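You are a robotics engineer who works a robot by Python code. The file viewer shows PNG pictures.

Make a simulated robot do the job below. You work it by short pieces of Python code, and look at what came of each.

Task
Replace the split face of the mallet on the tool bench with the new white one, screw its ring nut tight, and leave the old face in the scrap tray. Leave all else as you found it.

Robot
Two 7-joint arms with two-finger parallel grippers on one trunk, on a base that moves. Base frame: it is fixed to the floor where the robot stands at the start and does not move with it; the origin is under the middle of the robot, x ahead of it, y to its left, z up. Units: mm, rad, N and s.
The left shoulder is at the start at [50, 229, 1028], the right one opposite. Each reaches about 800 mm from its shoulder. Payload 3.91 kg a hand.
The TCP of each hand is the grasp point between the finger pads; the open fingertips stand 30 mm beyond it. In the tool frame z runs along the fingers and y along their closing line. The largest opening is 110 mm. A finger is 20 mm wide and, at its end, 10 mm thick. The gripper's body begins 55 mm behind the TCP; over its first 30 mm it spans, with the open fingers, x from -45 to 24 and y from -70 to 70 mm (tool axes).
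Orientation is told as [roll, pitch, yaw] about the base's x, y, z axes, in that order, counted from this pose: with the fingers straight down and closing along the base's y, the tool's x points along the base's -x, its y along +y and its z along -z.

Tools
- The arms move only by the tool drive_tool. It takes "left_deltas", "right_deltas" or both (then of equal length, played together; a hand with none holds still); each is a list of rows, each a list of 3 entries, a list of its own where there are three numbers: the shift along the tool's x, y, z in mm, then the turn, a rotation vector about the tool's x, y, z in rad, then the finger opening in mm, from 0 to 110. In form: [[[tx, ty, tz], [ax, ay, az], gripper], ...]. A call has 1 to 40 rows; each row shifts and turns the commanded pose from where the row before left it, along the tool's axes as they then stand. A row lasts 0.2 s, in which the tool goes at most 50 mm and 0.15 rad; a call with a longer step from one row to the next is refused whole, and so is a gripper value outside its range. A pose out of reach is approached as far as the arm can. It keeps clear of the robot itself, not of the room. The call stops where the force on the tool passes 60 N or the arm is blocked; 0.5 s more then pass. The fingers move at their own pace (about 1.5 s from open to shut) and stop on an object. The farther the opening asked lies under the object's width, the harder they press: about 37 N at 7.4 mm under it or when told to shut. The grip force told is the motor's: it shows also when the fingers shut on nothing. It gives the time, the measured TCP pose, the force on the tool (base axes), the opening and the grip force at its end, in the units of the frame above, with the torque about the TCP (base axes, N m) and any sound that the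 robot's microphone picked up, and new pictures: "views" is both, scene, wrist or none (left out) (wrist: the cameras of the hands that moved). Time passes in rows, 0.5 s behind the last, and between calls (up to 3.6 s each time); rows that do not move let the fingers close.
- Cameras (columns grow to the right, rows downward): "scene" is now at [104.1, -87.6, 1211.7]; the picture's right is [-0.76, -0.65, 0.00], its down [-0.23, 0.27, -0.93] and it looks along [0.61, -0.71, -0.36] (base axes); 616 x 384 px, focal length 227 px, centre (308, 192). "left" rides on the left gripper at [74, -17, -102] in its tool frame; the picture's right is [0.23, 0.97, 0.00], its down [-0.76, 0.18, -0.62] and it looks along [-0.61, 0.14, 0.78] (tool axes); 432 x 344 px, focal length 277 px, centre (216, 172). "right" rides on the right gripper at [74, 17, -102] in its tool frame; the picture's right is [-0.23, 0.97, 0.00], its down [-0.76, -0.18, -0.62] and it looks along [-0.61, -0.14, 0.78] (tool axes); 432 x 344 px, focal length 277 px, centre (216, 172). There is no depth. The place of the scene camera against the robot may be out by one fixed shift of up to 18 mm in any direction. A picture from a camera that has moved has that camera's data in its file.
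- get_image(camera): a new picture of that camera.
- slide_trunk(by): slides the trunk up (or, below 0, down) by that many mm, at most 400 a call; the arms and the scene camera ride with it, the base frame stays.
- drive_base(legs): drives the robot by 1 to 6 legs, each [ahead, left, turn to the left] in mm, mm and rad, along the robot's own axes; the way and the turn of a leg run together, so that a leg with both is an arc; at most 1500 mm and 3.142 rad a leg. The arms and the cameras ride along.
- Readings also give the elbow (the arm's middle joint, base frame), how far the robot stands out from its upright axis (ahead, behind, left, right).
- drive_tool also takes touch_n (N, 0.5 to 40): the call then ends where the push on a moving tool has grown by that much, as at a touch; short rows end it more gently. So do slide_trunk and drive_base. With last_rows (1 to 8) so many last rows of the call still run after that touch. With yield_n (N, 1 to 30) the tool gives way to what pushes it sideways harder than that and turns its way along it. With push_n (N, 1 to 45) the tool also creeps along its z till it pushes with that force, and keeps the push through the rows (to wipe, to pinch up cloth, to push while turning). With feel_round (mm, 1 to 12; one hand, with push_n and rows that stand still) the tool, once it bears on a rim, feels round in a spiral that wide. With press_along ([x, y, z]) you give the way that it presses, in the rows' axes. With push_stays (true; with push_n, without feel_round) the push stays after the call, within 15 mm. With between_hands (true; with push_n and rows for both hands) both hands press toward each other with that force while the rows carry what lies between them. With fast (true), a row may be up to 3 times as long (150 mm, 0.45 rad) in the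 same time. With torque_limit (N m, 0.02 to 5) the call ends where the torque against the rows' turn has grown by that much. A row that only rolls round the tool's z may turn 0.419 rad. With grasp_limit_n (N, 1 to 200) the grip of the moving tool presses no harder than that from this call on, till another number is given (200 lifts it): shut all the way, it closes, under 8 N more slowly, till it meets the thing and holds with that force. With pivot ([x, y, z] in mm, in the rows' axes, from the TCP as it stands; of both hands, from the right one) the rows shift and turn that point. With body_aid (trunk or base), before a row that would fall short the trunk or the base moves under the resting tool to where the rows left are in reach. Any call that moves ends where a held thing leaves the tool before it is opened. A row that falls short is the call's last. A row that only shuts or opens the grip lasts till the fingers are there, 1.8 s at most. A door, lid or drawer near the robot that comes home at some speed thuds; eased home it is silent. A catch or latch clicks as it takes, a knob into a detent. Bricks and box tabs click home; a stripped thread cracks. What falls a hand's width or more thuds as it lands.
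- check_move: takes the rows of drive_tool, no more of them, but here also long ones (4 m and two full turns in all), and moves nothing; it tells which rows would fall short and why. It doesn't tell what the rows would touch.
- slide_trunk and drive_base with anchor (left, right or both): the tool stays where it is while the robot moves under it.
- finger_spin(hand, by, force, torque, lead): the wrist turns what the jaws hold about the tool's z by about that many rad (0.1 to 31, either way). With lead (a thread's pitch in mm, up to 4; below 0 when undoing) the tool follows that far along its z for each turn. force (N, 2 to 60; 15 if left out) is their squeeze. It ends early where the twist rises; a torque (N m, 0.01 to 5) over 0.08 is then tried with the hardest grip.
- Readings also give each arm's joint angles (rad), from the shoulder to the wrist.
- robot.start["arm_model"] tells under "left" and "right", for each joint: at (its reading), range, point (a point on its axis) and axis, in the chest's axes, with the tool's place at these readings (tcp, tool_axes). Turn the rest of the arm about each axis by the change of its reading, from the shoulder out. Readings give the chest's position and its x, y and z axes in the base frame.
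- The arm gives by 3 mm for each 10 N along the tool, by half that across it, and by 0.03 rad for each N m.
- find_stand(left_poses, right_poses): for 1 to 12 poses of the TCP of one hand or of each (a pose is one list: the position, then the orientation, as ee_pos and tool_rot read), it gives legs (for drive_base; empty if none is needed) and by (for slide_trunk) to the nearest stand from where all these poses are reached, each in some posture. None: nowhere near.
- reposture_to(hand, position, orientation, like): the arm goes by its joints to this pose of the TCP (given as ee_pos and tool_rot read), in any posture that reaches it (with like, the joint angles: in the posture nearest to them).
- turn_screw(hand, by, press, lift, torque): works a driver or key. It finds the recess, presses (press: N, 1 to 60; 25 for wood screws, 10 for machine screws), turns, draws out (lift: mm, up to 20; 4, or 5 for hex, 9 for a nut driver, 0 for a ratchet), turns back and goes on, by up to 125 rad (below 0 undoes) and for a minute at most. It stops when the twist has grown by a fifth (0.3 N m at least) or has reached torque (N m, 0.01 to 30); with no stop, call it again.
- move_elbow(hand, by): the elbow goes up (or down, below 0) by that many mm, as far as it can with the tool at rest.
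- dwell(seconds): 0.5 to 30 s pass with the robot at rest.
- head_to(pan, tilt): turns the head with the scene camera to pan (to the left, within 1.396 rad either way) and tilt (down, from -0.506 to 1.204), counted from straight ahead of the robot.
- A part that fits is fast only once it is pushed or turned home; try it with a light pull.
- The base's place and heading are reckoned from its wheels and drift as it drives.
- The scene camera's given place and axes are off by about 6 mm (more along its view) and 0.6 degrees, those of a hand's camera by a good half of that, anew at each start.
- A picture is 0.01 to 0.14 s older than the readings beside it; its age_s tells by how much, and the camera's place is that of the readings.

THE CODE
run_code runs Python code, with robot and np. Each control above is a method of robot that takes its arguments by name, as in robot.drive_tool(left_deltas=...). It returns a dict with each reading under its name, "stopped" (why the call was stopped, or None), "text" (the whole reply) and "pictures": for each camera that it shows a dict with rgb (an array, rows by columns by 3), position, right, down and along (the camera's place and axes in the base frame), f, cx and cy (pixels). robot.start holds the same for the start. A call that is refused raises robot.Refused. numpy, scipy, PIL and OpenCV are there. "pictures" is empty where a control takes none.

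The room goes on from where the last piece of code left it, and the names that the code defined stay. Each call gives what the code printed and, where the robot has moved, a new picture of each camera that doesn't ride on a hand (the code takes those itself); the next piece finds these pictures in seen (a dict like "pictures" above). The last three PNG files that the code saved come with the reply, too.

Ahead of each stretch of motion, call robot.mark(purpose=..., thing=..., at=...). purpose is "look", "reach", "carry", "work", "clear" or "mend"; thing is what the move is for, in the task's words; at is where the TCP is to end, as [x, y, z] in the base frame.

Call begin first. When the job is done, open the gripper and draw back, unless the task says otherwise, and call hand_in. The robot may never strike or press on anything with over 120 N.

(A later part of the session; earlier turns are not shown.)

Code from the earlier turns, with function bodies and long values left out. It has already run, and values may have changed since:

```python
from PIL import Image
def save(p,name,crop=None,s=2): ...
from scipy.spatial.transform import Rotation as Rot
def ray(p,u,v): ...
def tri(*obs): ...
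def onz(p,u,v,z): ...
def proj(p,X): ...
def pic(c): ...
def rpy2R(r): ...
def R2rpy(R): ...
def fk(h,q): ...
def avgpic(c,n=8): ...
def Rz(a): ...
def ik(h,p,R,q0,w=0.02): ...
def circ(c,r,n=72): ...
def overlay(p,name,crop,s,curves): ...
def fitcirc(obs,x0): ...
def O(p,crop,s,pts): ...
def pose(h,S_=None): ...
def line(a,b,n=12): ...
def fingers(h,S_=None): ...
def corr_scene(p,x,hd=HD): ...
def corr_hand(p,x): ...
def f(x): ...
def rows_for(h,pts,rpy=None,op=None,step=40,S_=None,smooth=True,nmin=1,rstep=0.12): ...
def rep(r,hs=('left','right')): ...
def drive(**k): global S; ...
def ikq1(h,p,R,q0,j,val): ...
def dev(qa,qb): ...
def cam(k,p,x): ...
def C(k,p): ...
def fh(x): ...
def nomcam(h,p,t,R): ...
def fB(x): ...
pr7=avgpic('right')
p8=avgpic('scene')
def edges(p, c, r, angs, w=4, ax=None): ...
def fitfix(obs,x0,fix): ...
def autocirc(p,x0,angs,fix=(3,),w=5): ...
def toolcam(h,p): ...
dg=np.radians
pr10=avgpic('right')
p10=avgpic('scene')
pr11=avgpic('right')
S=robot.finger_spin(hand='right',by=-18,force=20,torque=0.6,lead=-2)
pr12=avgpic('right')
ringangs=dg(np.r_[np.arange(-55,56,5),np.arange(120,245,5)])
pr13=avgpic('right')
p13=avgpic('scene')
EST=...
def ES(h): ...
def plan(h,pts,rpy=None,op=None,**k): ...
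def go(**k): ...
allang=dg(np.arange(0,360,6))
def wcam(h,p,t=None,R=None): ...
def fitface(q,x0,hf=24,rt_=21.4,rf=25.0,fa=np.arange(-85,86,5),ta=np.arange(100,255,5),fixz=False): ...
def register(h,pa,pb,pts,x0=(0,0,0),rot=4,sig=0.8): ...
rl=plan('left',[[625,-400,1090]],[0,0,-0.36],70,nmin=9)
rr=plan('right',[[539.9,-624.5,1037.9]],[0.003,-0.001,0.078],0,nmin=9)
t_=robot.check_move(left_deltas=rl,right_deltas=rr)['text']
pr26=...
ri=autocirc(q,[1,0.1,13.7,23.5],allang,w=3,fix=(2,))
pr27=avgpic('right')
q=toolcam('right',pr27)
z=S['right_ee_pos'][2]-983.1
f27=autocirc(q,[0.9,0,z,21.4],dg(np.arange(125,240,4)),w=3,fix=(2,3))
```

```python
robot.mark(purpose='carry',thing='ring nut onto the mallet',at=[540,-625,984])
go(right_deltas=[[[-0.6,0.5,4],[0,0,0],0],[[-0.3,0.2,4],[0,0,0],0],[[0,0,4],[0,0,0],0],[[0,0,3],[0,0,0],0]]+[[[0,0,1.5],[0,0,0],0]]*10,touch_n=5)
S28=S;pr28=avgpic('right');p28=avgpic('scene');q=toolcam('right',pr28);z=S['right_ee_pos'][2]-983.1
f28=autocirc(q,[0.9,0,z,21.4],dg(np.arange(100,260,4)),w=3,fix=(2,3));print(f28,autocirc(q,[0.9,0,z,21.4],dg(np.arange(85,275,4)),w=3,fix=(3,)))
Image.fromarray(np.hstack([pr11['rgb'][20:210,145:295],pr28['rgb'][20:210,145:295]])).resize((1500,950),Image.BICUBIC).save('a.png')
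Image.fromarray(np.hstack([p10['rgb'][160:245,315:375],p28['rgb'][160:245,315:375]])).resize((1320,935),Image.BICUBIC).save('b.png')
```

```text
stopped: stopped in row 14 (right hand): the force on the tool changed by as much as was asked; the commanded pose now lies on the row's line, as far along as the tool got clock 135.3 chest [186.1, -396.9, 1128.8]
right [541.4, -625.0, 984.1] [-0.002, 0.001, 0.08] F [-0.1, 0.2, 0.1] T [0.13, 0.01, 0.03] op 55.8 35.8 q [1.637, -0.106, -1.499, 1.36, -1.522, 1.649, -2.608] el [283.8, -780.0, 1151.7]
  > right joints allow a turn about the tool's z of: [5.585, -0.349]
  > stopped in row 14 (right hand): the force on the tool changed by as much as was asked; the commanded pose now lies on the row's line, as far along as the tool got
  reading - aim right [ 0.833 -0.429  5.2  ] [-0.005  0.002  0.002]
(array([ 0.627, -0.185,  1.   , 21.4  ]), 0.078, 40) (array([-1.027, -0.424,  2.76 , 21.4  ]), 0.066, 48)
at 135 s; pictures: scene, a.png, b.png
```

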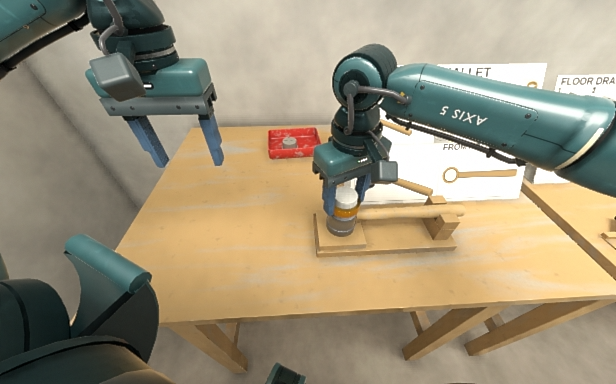

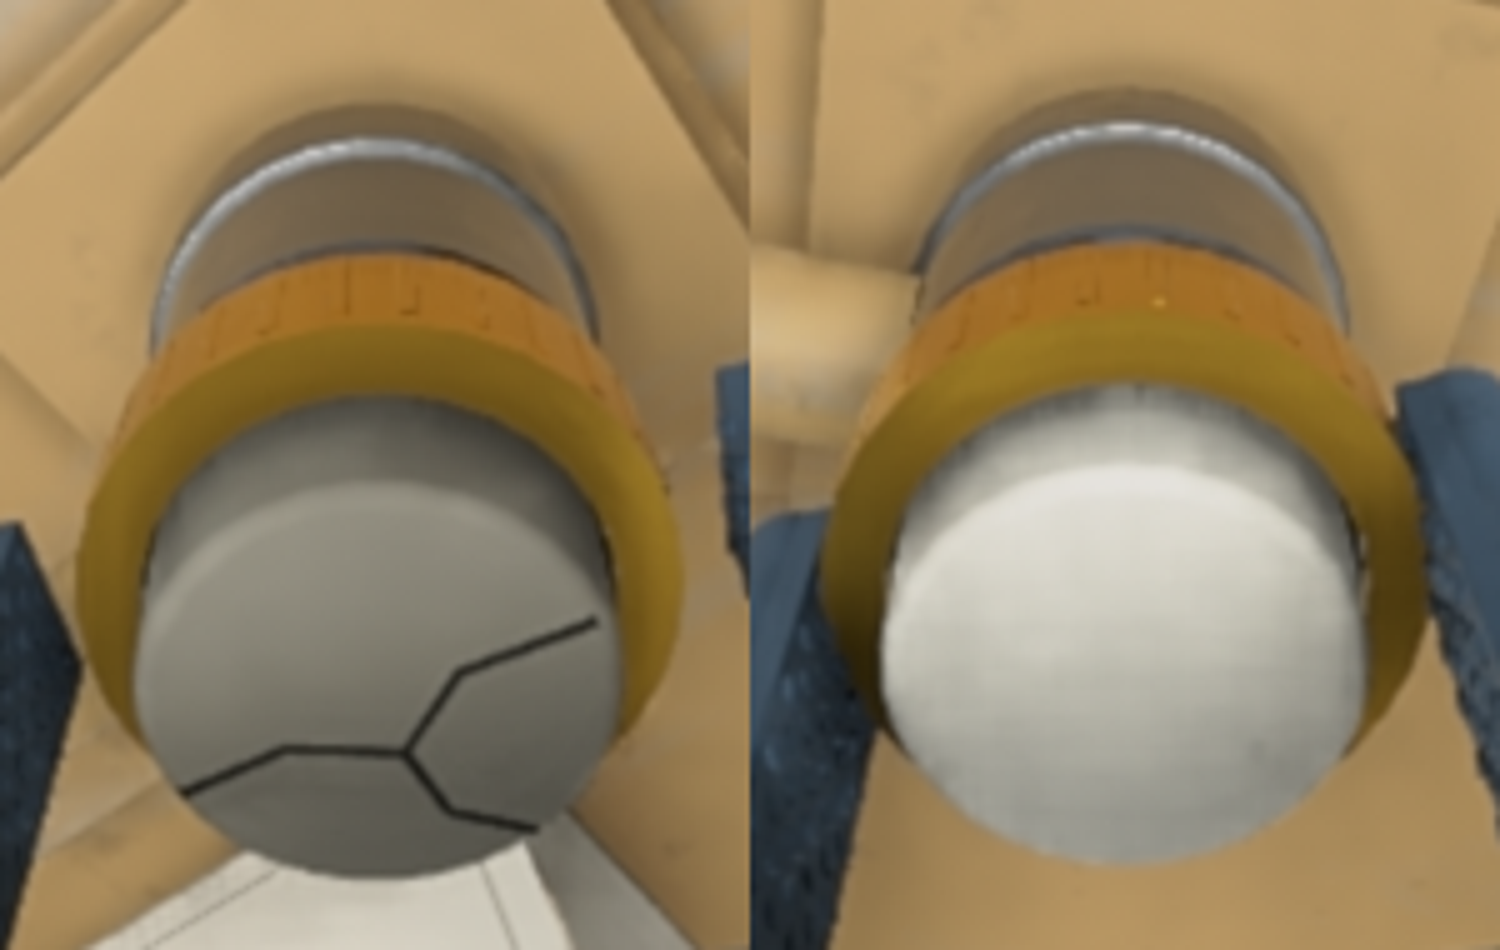

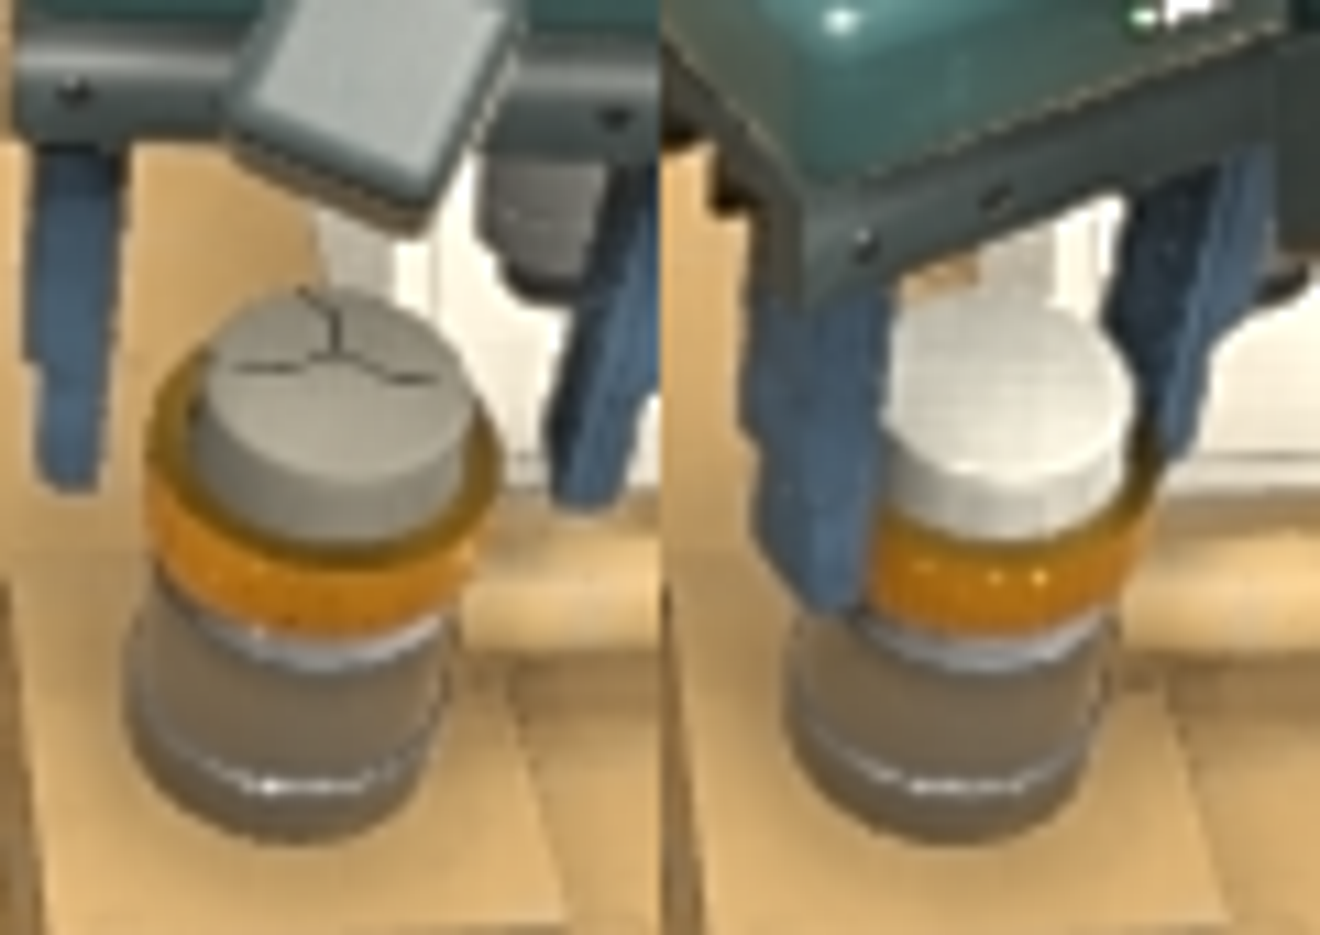

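```python
robot.mark(purpose='work',thing='ring nut',at=[540.5,-624.5,979])
go(right_deltas=[[[0,0,0],[0,0,a_],0] for a_ in [0.1,0.2,0.3]+[0.35]*11+[0.25,0.1]],push_n=4,torque_limit=0.5)
S29=S;pr29=avgpic('right');p29=avgpic('scene');q=toolcam('right',pr29);z=S['right_ee_pos'][2]-983.1
f29=autocirc(q,[0.6,0,z,21.2],dg(np.arange(100,260,4)),w=3,fix=(2,3));print(f29,autocirc(q,[0.6,0,z,21.2],allang,w=3,fix=(3,)),autocirc(toolcam('right',pr28),[0.6,0,1,21.2],allang,w=3,fix=(3,)))
Image.fromarray(np.hstack([pr28['rgb'][20:210,145:295],pr29['rgb'][20:210,145:295]])).resize((1500,950),Image.BICUBIC).save('a.png')
Image.fromarray(np.hstack([p28['rgb'][160:245,315:375],p29['rgb'][160:245,315:375]])).resize((1320,935),Image.BICUBIC).save('b.png')
```

```text
stopped: None clock 138.8 chest [186.0, -396.8, 1128.8]
right [541.7, -624.5, 982.9] [-0.002, 0.004, 1.566] F [-0.8, 0.0, 2.5] T [0.02, 0.05, 0.04] op 55.8 35.2 q [1.73, -0.105, -1.611, 1.361, -1.407, 1.548, 2.182] el [284.9, -778.9, 1176.6]
  > right joints allow a turn about the tool's z of: [0.873, -5.061]
  reading - aim right [ 0.3  0.5 -1.2] [-0.002 -0.003  0.003]
(array([ 0.592, -0.307, -0.2  , 21.2  ]), 0.077, 40) (array([ 2.718,  0.006, -2.349, 21.2  ]), 0.117, 59) (array([ 1.586, -0.107, -0.225, 21.2  ]), 0.075, 59)
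at 139 s; pictures: scene, a.png, b.png
```

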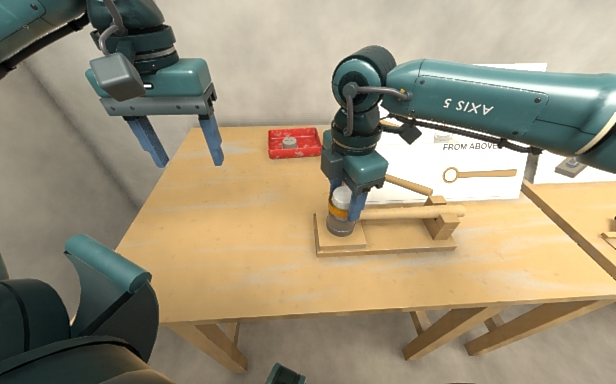

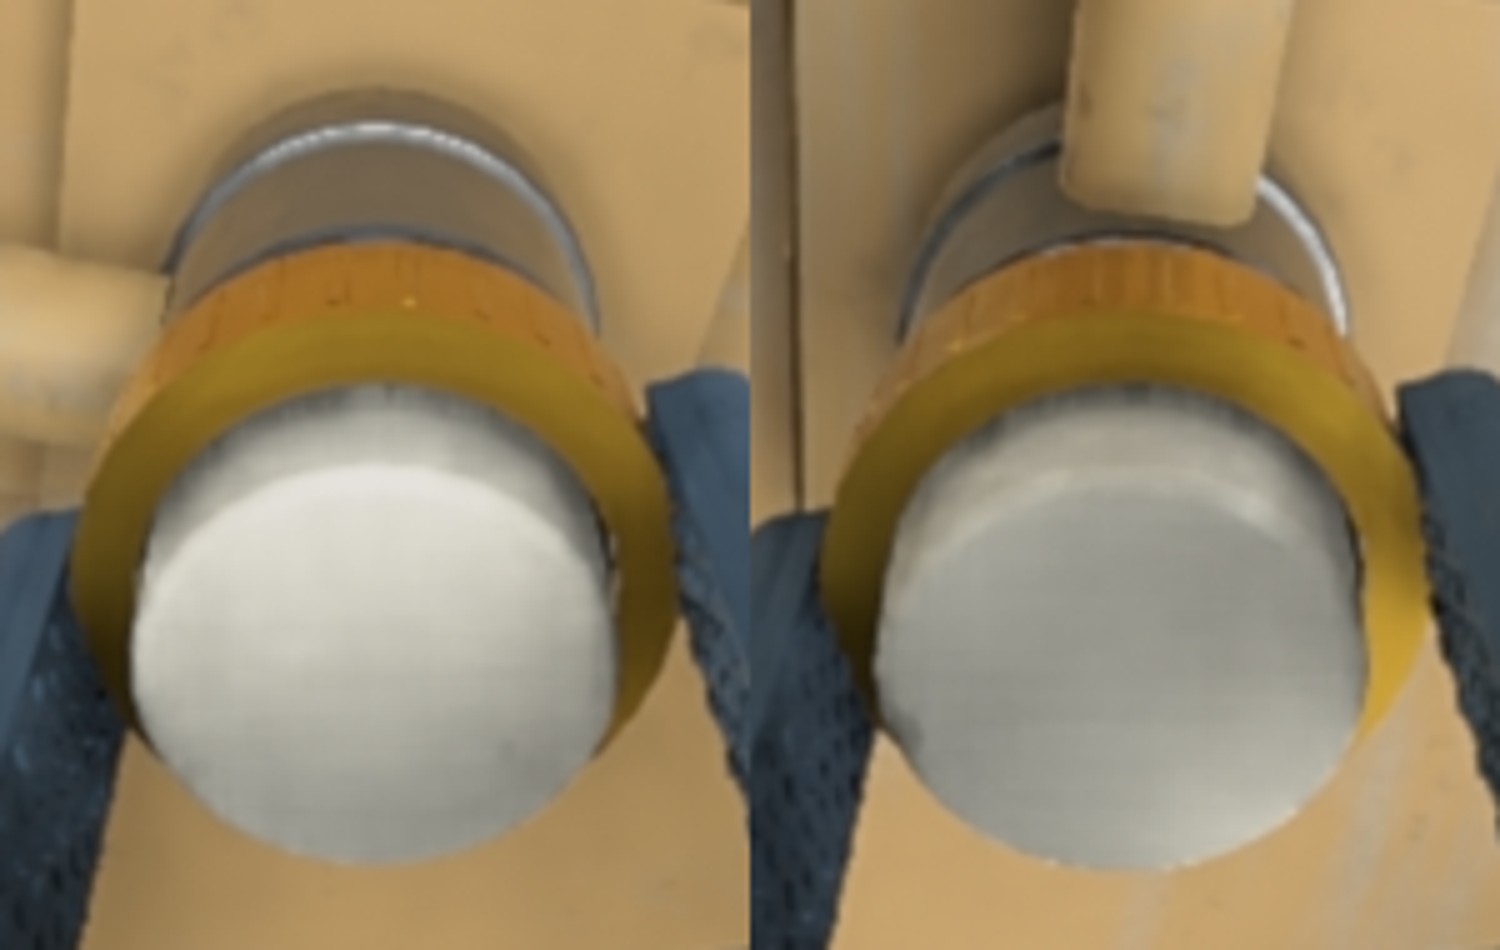

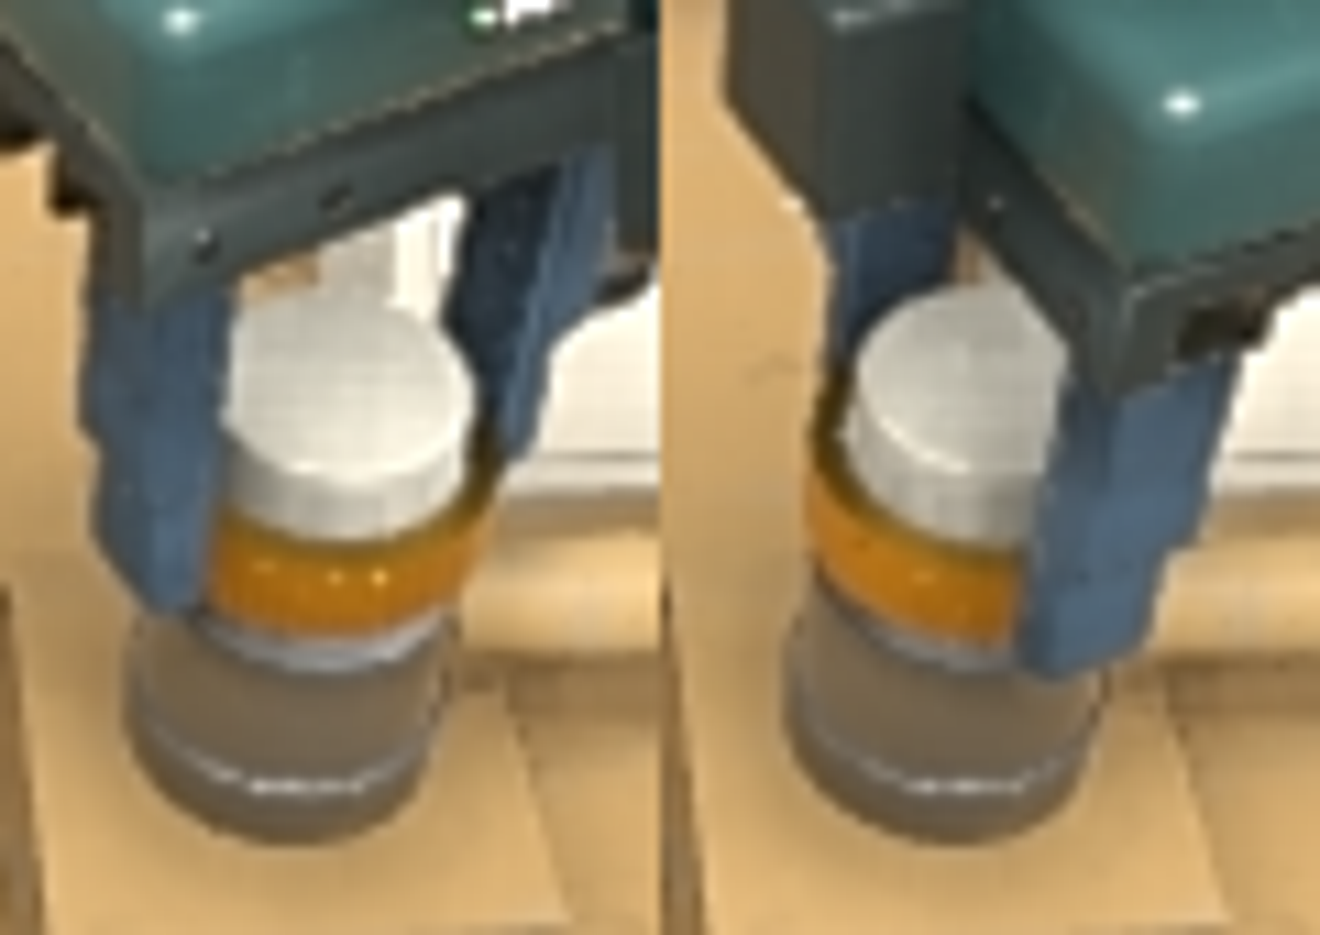

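```python
def stroke(lift=0.0,lim=0.5,prof=None):
    back=[[[0,0,0],[0,0,0],70],[[0,0,-lift],[0,0,-0.14],70]]+[[[0,0,0],[0,0,-a_],70] for a_ in [0.3]+[0.41]*10+[0.26]]+[[[0,0,0],[0,0,0],0]]
    r=go(right_deltas=back)
    if r['stopped']: return r
    return go(right_deltas=[[[0,0,0],[0,0,a_],0] for a_ in (prof or [0.15,0.3]+[0.4]*10+[0.25,0.1])],push_n=3,torque_limit=lim)
r=stroke(2.5)
if not r['stopped']: r=stroke(0.6)
S30=S;pr30=avgpic('right');p30=avgpic('scene')
Image.fromarray(np.hstack([pr29['rgb'][20:210,145:295],pr30['rgb'][20:210,145:295]])).resize((1500,950),Image.BICUBIC).save('a.png')
Image.fromarray(np.hstack([p29['rgb'][160:245,315:375],p30['rgb'][160:245,315:375]])).resize((1320,935),Image.BICUBIC).save('b.png')
```

```text
stopped: None clock 143.3 chest [186.0, -396.6, 1128.8]
right [541.1, -624.9, 983.9] [0.0, -0.002, 0.084] F [0.0, 3.5, 0.0] T [-0.01, 0.02, -0.05] op 55.8 36.3 q [1.637, -0.103, -1.501, 1.36, -1.518, 1.644, -2.613] el [283.4, -781.2, 1149.6]
  > right joints allow a turn about the tool's z of: [5.585, -0.349]
  reading - aim right [-0.595 -0.41  -1.5  ] [ 0.004 -0.     0.001]
stopped: None clock 146.8 chest [185.9, -396.5, 1128.8]
right [540.7, -625.5, 983.0] [-0.004, -0.002, 1.562] F [-1.3, 2.9, 2.0] T [0.02, 0.01, 0.03] op 55.7 36.2 q [1.733, -0.101, -1.618, 1.361, -1.4, 1.541, 2.182] el [279.0, -780.5, 1175.7]
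  > right joints allow a turn about the tool's z of: [0.873, -5.061]
  reading - aim right [-0.995 -1.01  -2.4  ] [ 0.006 -0.002 -0.004]
stopped: None clock 151.3 chest [186.0, -396.6, 1128.8]
right [540.9, -625.4, 981.7] [-0.002, -0.005, 0.083] F [-1.0, 3.6, -0.4] T [0.0, 0.07, 0.0] op 56.9 36.6 q [1.639, -0.101, -1.51, 1.363, -1.52, 1.635, -2.611] el [285.7, -782.7, 1148.7]
  > right joints allow a turn about the tool's z of: [5.585, -0.349]
  reading - aim right [ 0.202  0.101 -1.9  ] [-0.004 -0.001  0.004]
stopped: None clock 154.8 chest [185.9, -396.5, 1128.8]
right [540.7, -624.6, 981.0] [-0.005, -0.002, 1.571] F [-0.8, 4.2, 2.3] T [0.18, -0.06, 0.05] op 56.9 36.9 q [1.733, -0.101, -1.625, 1.363, -1.398, 1.532, 2.173] el [282.0, -779.3, 1178.1]
  > right joints allow a turn about the tool's z of: [0.873, -5.061]
  reading - aim right [ 0.002  0.901 -2.6  ] [-0.    -0.001  0.009]
at 155 s; pictures: scene, a.png, b.png
```

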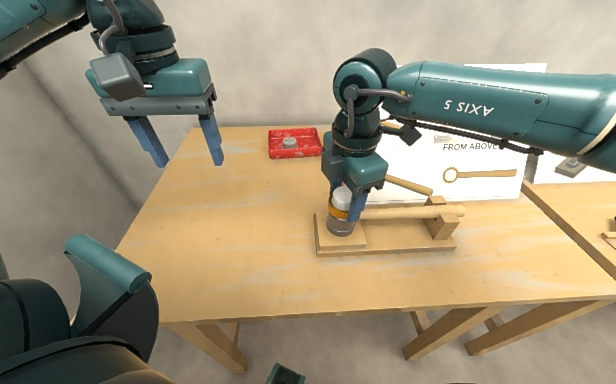

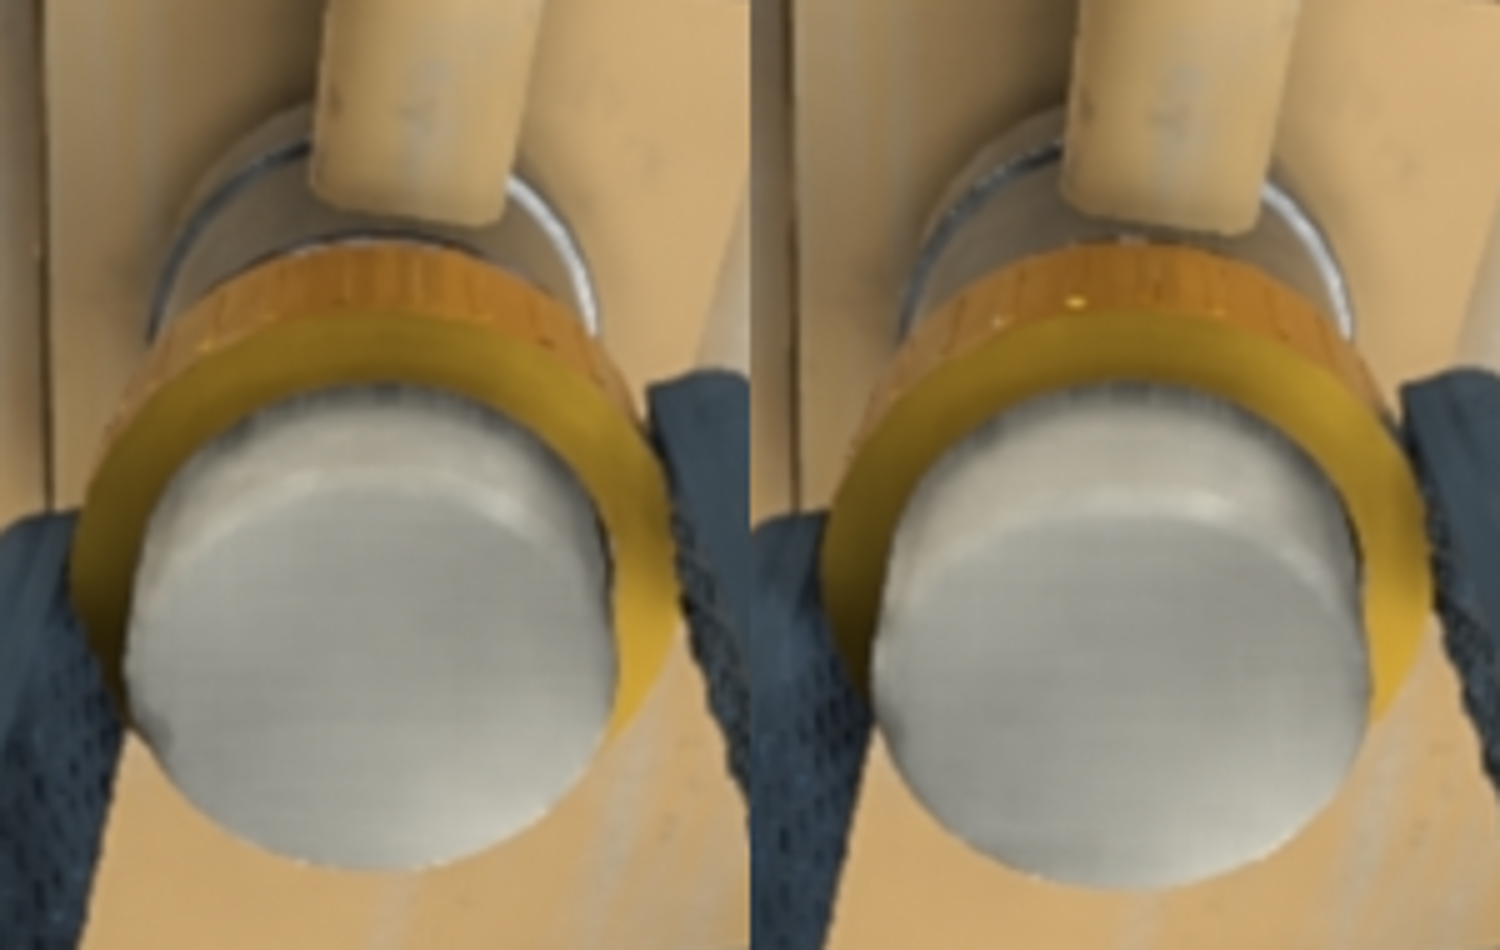

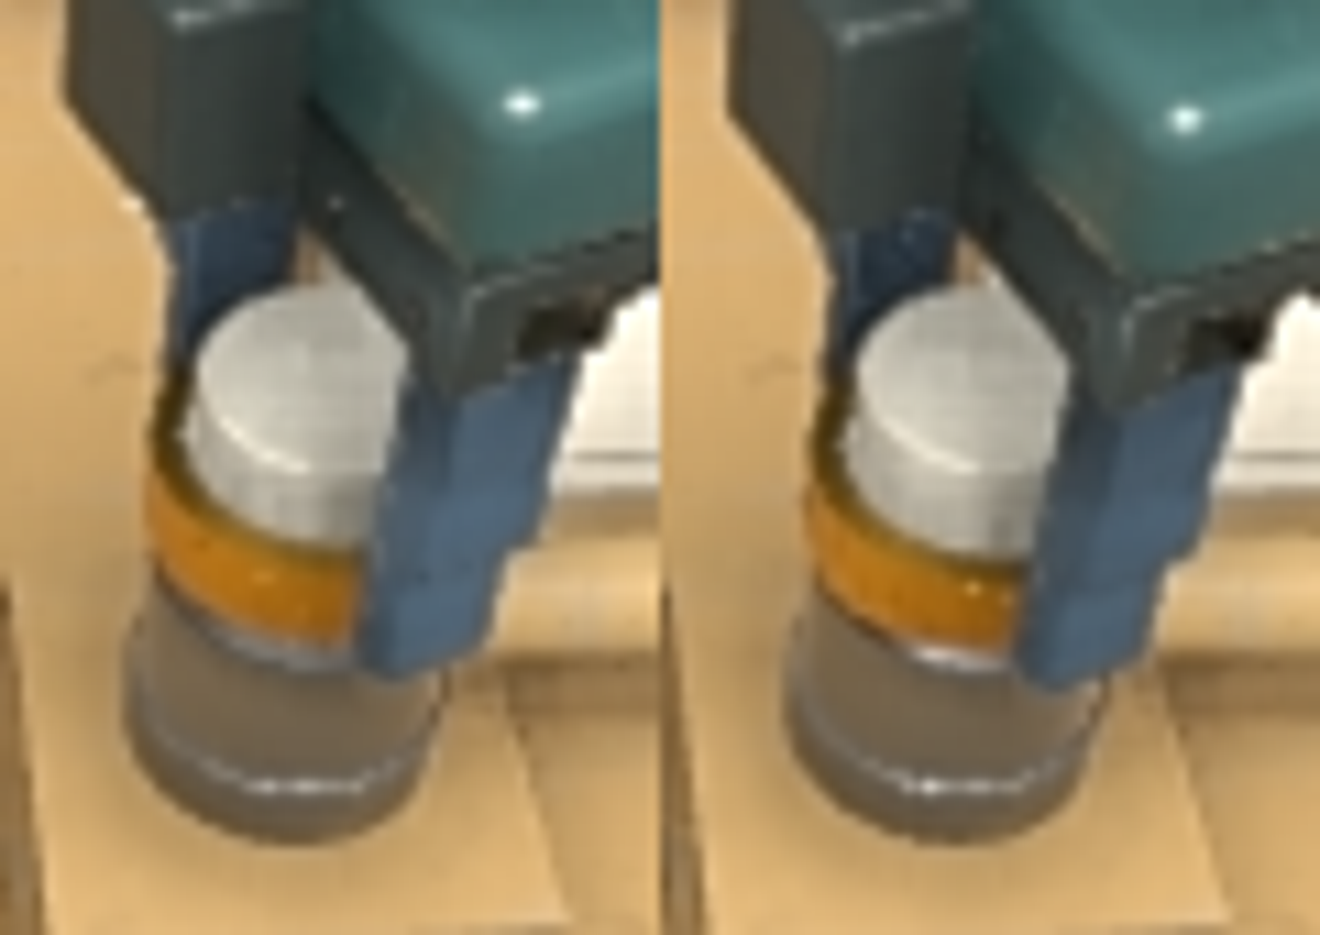

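```python
def stroke(lift=0.0,lim=0.5,prof=None,side=(0,0)):
    d_=pose('right')[1].T@[side[0],side[1],lift]
    back=[[[0,0,0],[0,0,0],70],[d_.tolist(),[0,0,-0.14],70]]+[[[0,0,0],[0,0,-a_],70] for a_ in [0.3]+[0.41]*10+[0.26]]+[[[0,0,0],[0,0,0],0]]
    r=go(right_deltas=back)
    if r['stopped']: return r
    return go(right_deltas=[[[0,0,0],[0,0,a_],0] for a_ in (prof or [0.15,0.3]+[0.4]*10+[0.25,0.1])],push_n=3,torque_limit=lim)
r=stroke(3,side=(-0.1,0.5),lim=0.3)
if not r['stopped']: r=stroke(2,lim=0.3,prof=[0.2]*24)
S31=S;pr31=avgpic('right');p31=avgpic('scene')
Image.fromarray(np.hstack([pr7['rgb'][20:210,145:295],pr31['rgb'][20:210,145:295]])).resize((1500,950),Image.BICUBIC).save('a.png')
Image.fromarray(np.hstack([p8['rgb'][160:245,315:375],p31['rgb'][160:245,315:375]])).resize((1320,935),Image.BICUBIC).save('b.png')
```

```text
stopped: None clock 159.3 chest [186.0, -396.6, 1128.8]
right [541.0, -625.3, 983.7] [-0.003, -0.003, 0.082] F [-1.1, 3.2, -0.6] T [0.02, 0.05, -0.01] op 57.1 36.9 q [1.639, -0.101, -1.508, 1.367, -1.518, 1.635, -2.608] el [284.6, -782.7, 1151.1]
  > right joints allow a turn about the tool's z of: [5.585, -0.349]
  reading - aim right [ 0.4 -1.2 -0.3] [-0.005  0.002 -0.006]
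stopped: None clock 162.8 chest [186.2, -396.5, 1128.8]
right [540.7, -625.5, 980.6] [-0.006, 0.0, 1.564] F [1.3, 3.5, 2.4] T [-0.05, 0.09, 0.05] op 57.1 37.2 q [1.738, -0.098, -1.628, 1.368, -1.396, 1.529, 2.182] el [277.1, -781.7, 1177.9]
  > right joints allow a turn about the tool's z of: [0.873, -5.061]
  reading - aim right [ 0.1 -1.4 -3.4] [-0.002 -0.001 -0.007]
stopped: None clock 167.2 chest [186.2, -396.7, 1128.8]
right [540.3, -625.2, 980.4] [0.002, -0.004, 0.082] F [1.6, 2.1, 0.9] T [0.0, 0.0, 0.07] op 57.3 36.2 q [1.637, -0.098, -1.511, 1.37, -1.517, 1.632, -2.604] el [286.2, -783.2, 1151.1]
  > right joints allow a turn about the tool's z of: [5.585, -0.349]
  reading - aim right [-0.4  0.3 -2.2] [0.002 0.002 0.001]
stopped: None clock 172.5 chest [186.0, -396.8, 1128.8]
right [541.2, -625.1, 978.2] [-0.002, 0.001, 1.563] F [1.5, 0.7, 1.8] T [0.08, 0.02, 0.04] op 57.1 36.9 q [1.738, -0.101, -1.634, 1.365, -1.393, 1.527, 2.178] el [280.3, -779.0, 1178.3]
  > right joints allow a turn about the tool's z of: [0.873, -5.061]
  reading - aim right [ 0.5  0.4 -4.4] [-0.001  0.004 -0.001]
at 172 s; pictures: scene, a.png, b.png
```

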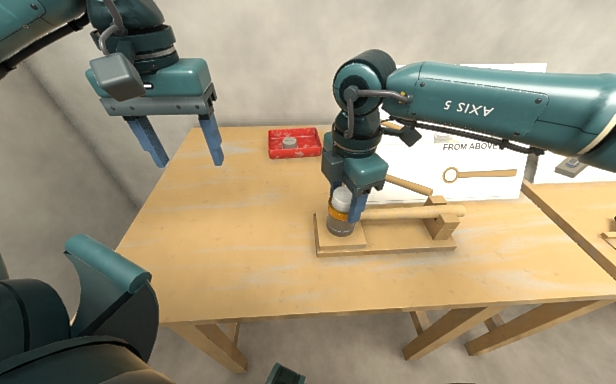

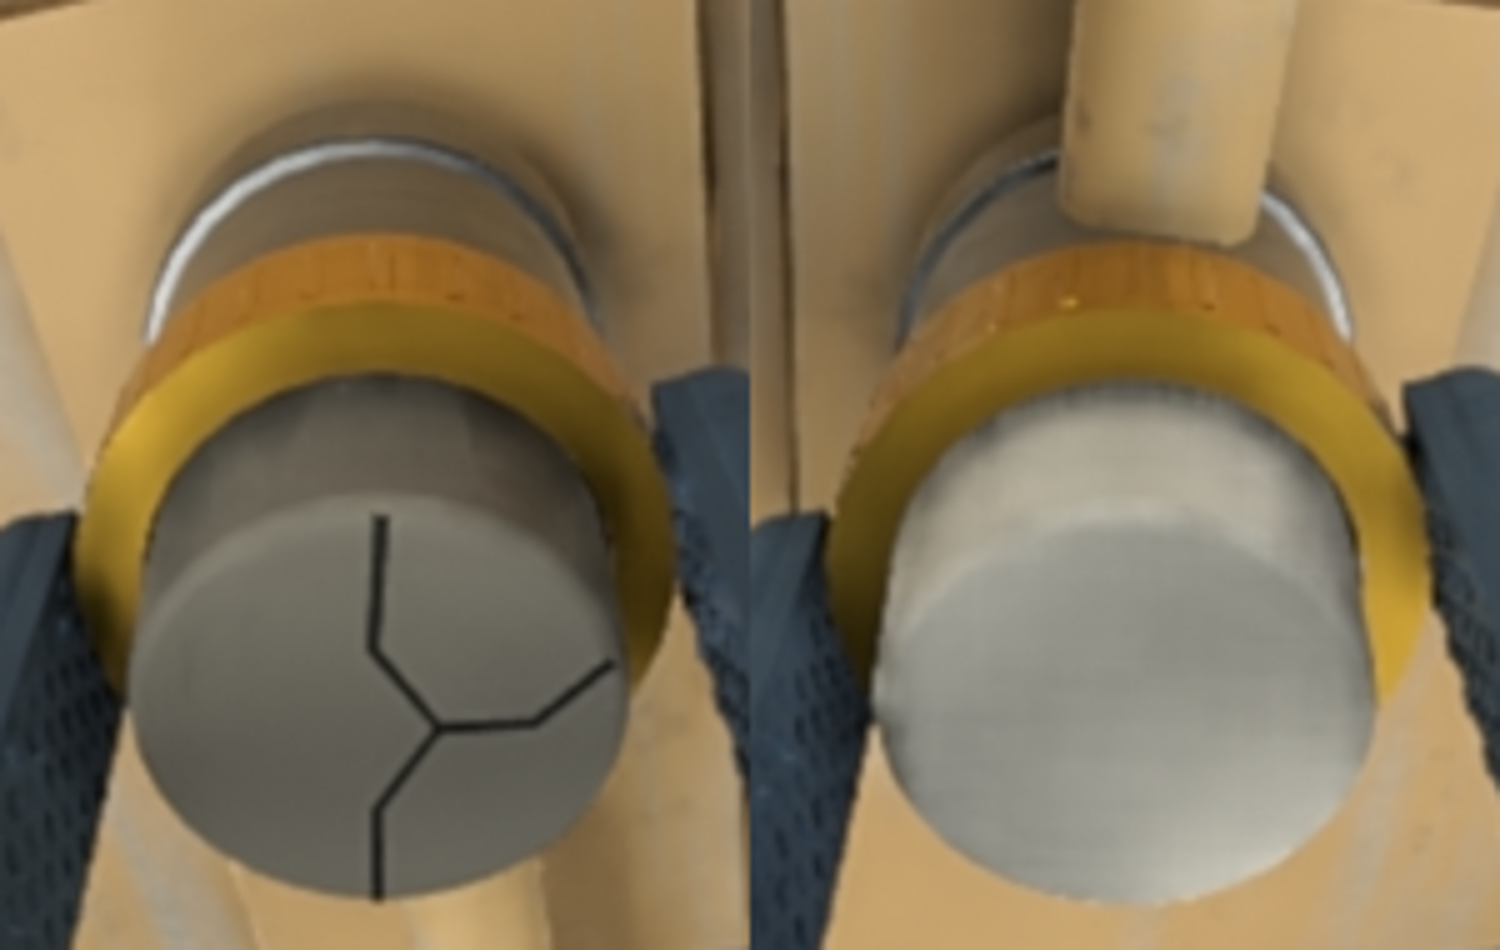

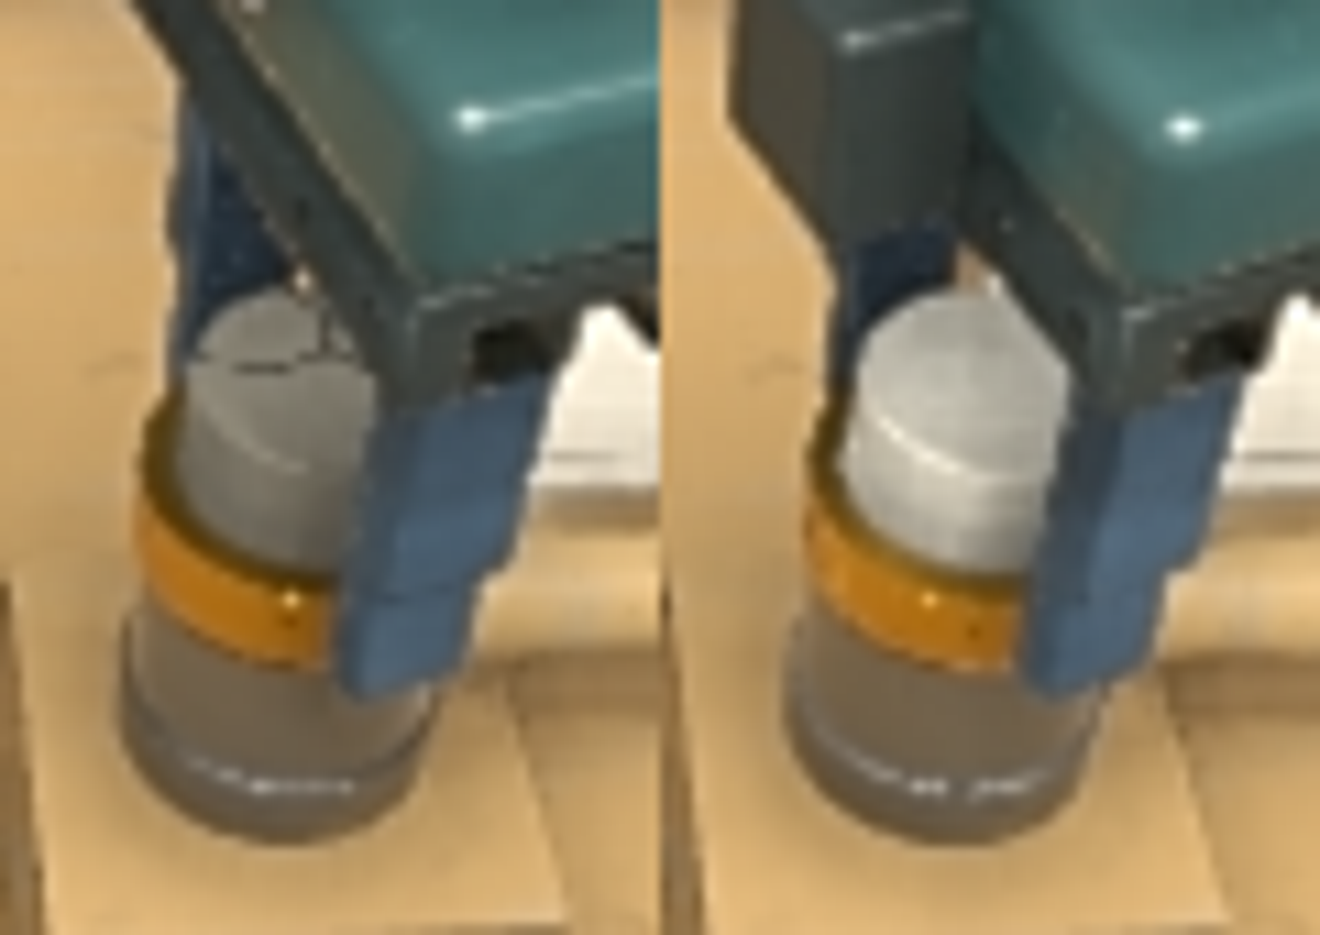

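```python
r=stroke(2,lim=0.4,prof=[0.11]*40)
S32=S;pr32=avgpic('right');p32=avgpic('scene')
Image.fromarray(np.hstack([pr7['rgb'][20:210,145:295],pr32['rgb'][20:210,145:295]])).resize((1500,950),Image.BICUBIC).save('a.png')
Image.fromarray(np.vstack([p8['rgb'][175:260,300:480],p32['rgb'][175:260,300:480]])).resize((1080,1020),Image.BICUBIC).save('b.png')
```

```text
stopped: None clock 176.9 chest [186.2, -396.7, 1128.8]
right [541.2, -625.5, 979.9] [0.002, -0.005, 0.083] F [0.6, 2.5, -0.5] T [0.28, -0.1, -0.01] op 56.7 37.2 q [1.637, -0.101, -1.515, 1.365, -1.515, 1.628, -2.611] el [284.4, -783.7, 1150.1]
  > right joints allow a turn about the tool's z of: [5.585, -0.349]
  reading - aim right [ 0.  -0.4 -0.3] [ 0.003 -0.003  0.003]
stopped: stopped in row 14 (right hand): the torque grew by the amount asked; the commanded pose is now the measured one clock 180.1 chest [186.1, -396.9, 1128.8]
right [539.4, -625.7, 979.8] [0.004, -0.003, -1.255] F [0.2, 0.4, 0.2] T [0.01, 0.01, -0.29] op 56.6 35.7 q [1.656, -0.099, -1.538, 1.367, -1.496, 1.611, -1.272] el [286.2, -784.4, 1156.5]
  > right joints allow a turn about the tool's z of: [4.363, -1.571]
  > stopped in row 14 (right hand): the torque grew by the amount asked; the commanded pose is now the measured one
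  reading - aim right [-1.8 -0.6 -0.4] [-0.01   0.004  3.065]
at 180 s; pictures: scene, a.png, b.png
```

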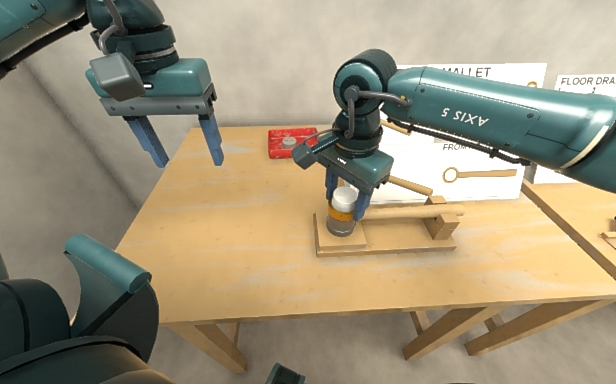

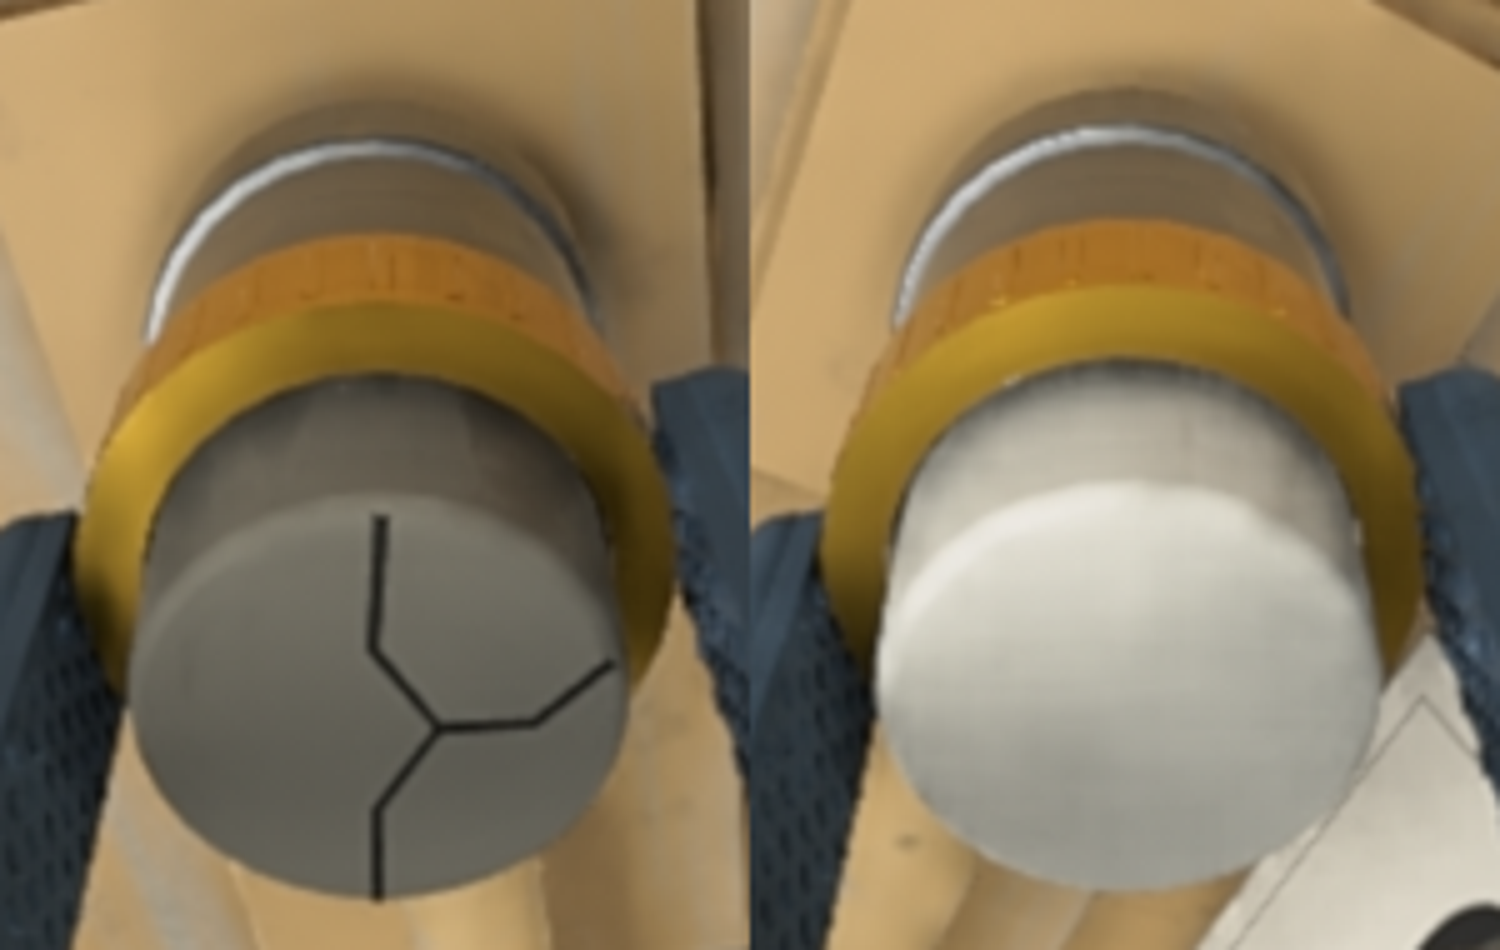

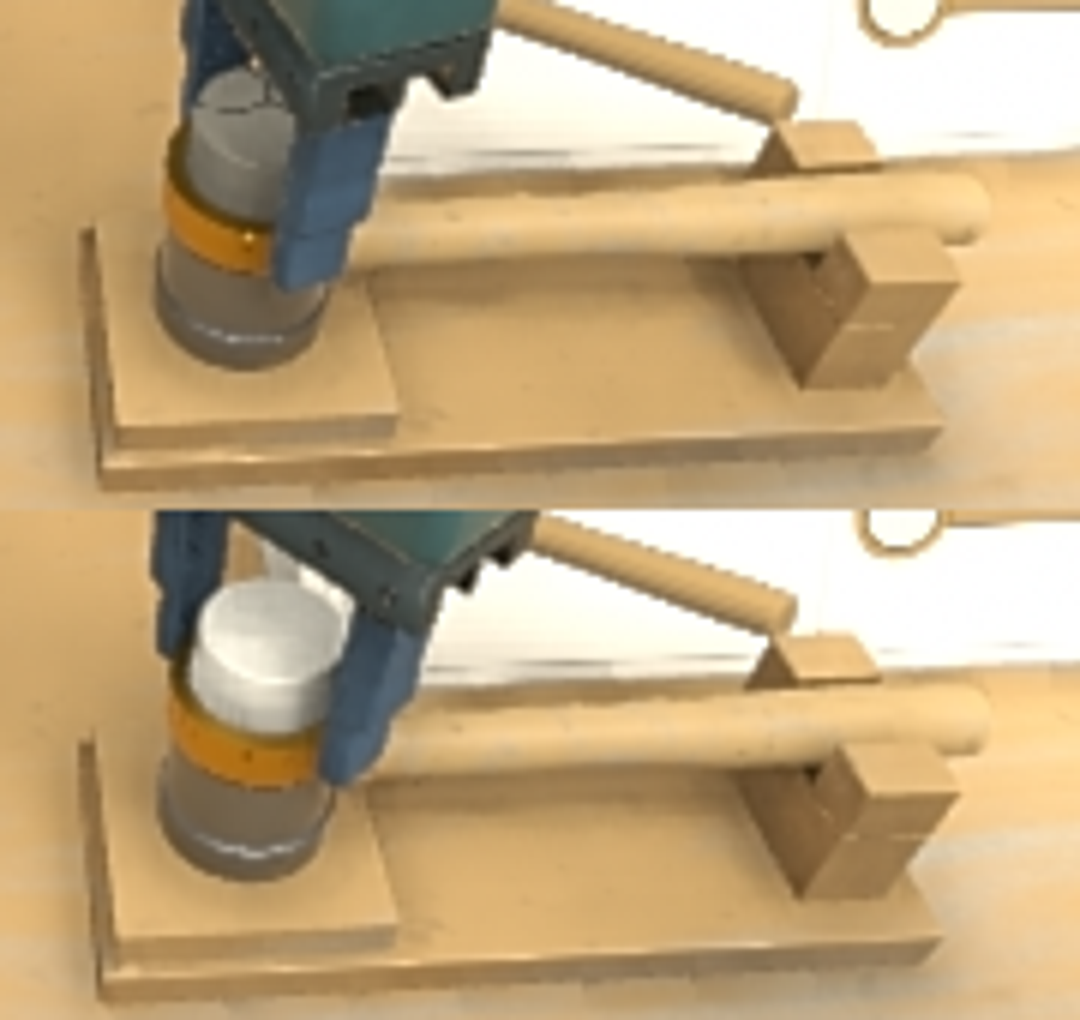

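```python
go(right_deltas=[[[0,0,0],[0,0,0.015],0]]*8,torque_limit=1.2)
S33=S;pr33=avgpic('right');p33=avgpic('scene')
Image.fromarray(np.hstack([pr32['rgb'][20:210,145:295],pr33['rgb'][20:210,145:295]])).resize((1500,950),Image.BICUBIC).save('a.png')
Image.fromarray(np.vstack([p32['rgb'][175:260,300:480],p33['rgb'][175:260,300:480]])).resize((1080,1020),Image.BICUBIC).save('b.png')
```

```text
stopped: None clock 182.8 chest [186.2, -396.9, 1128.8]
right [540.5, -625.8, 979.4] [0.001, -0.006, -1.327] F [1.0, -0.3, -0.1] T [0.0, -0.02, 0.96] op 56.7 37.4 q [1.658, -0.101, -1.539, 1.368, -1.496, 1.609, -1.197] el [282.9, -784.3, 1155.8]
  > right joints allow a turn about the tool's z of: [4.189, -1.745]
  reading - aim right [ 1.1 -0.1 -0.4] [-0.004  0.002  0.048]
at 183 s; pictures: scene, a.png, b.png
```

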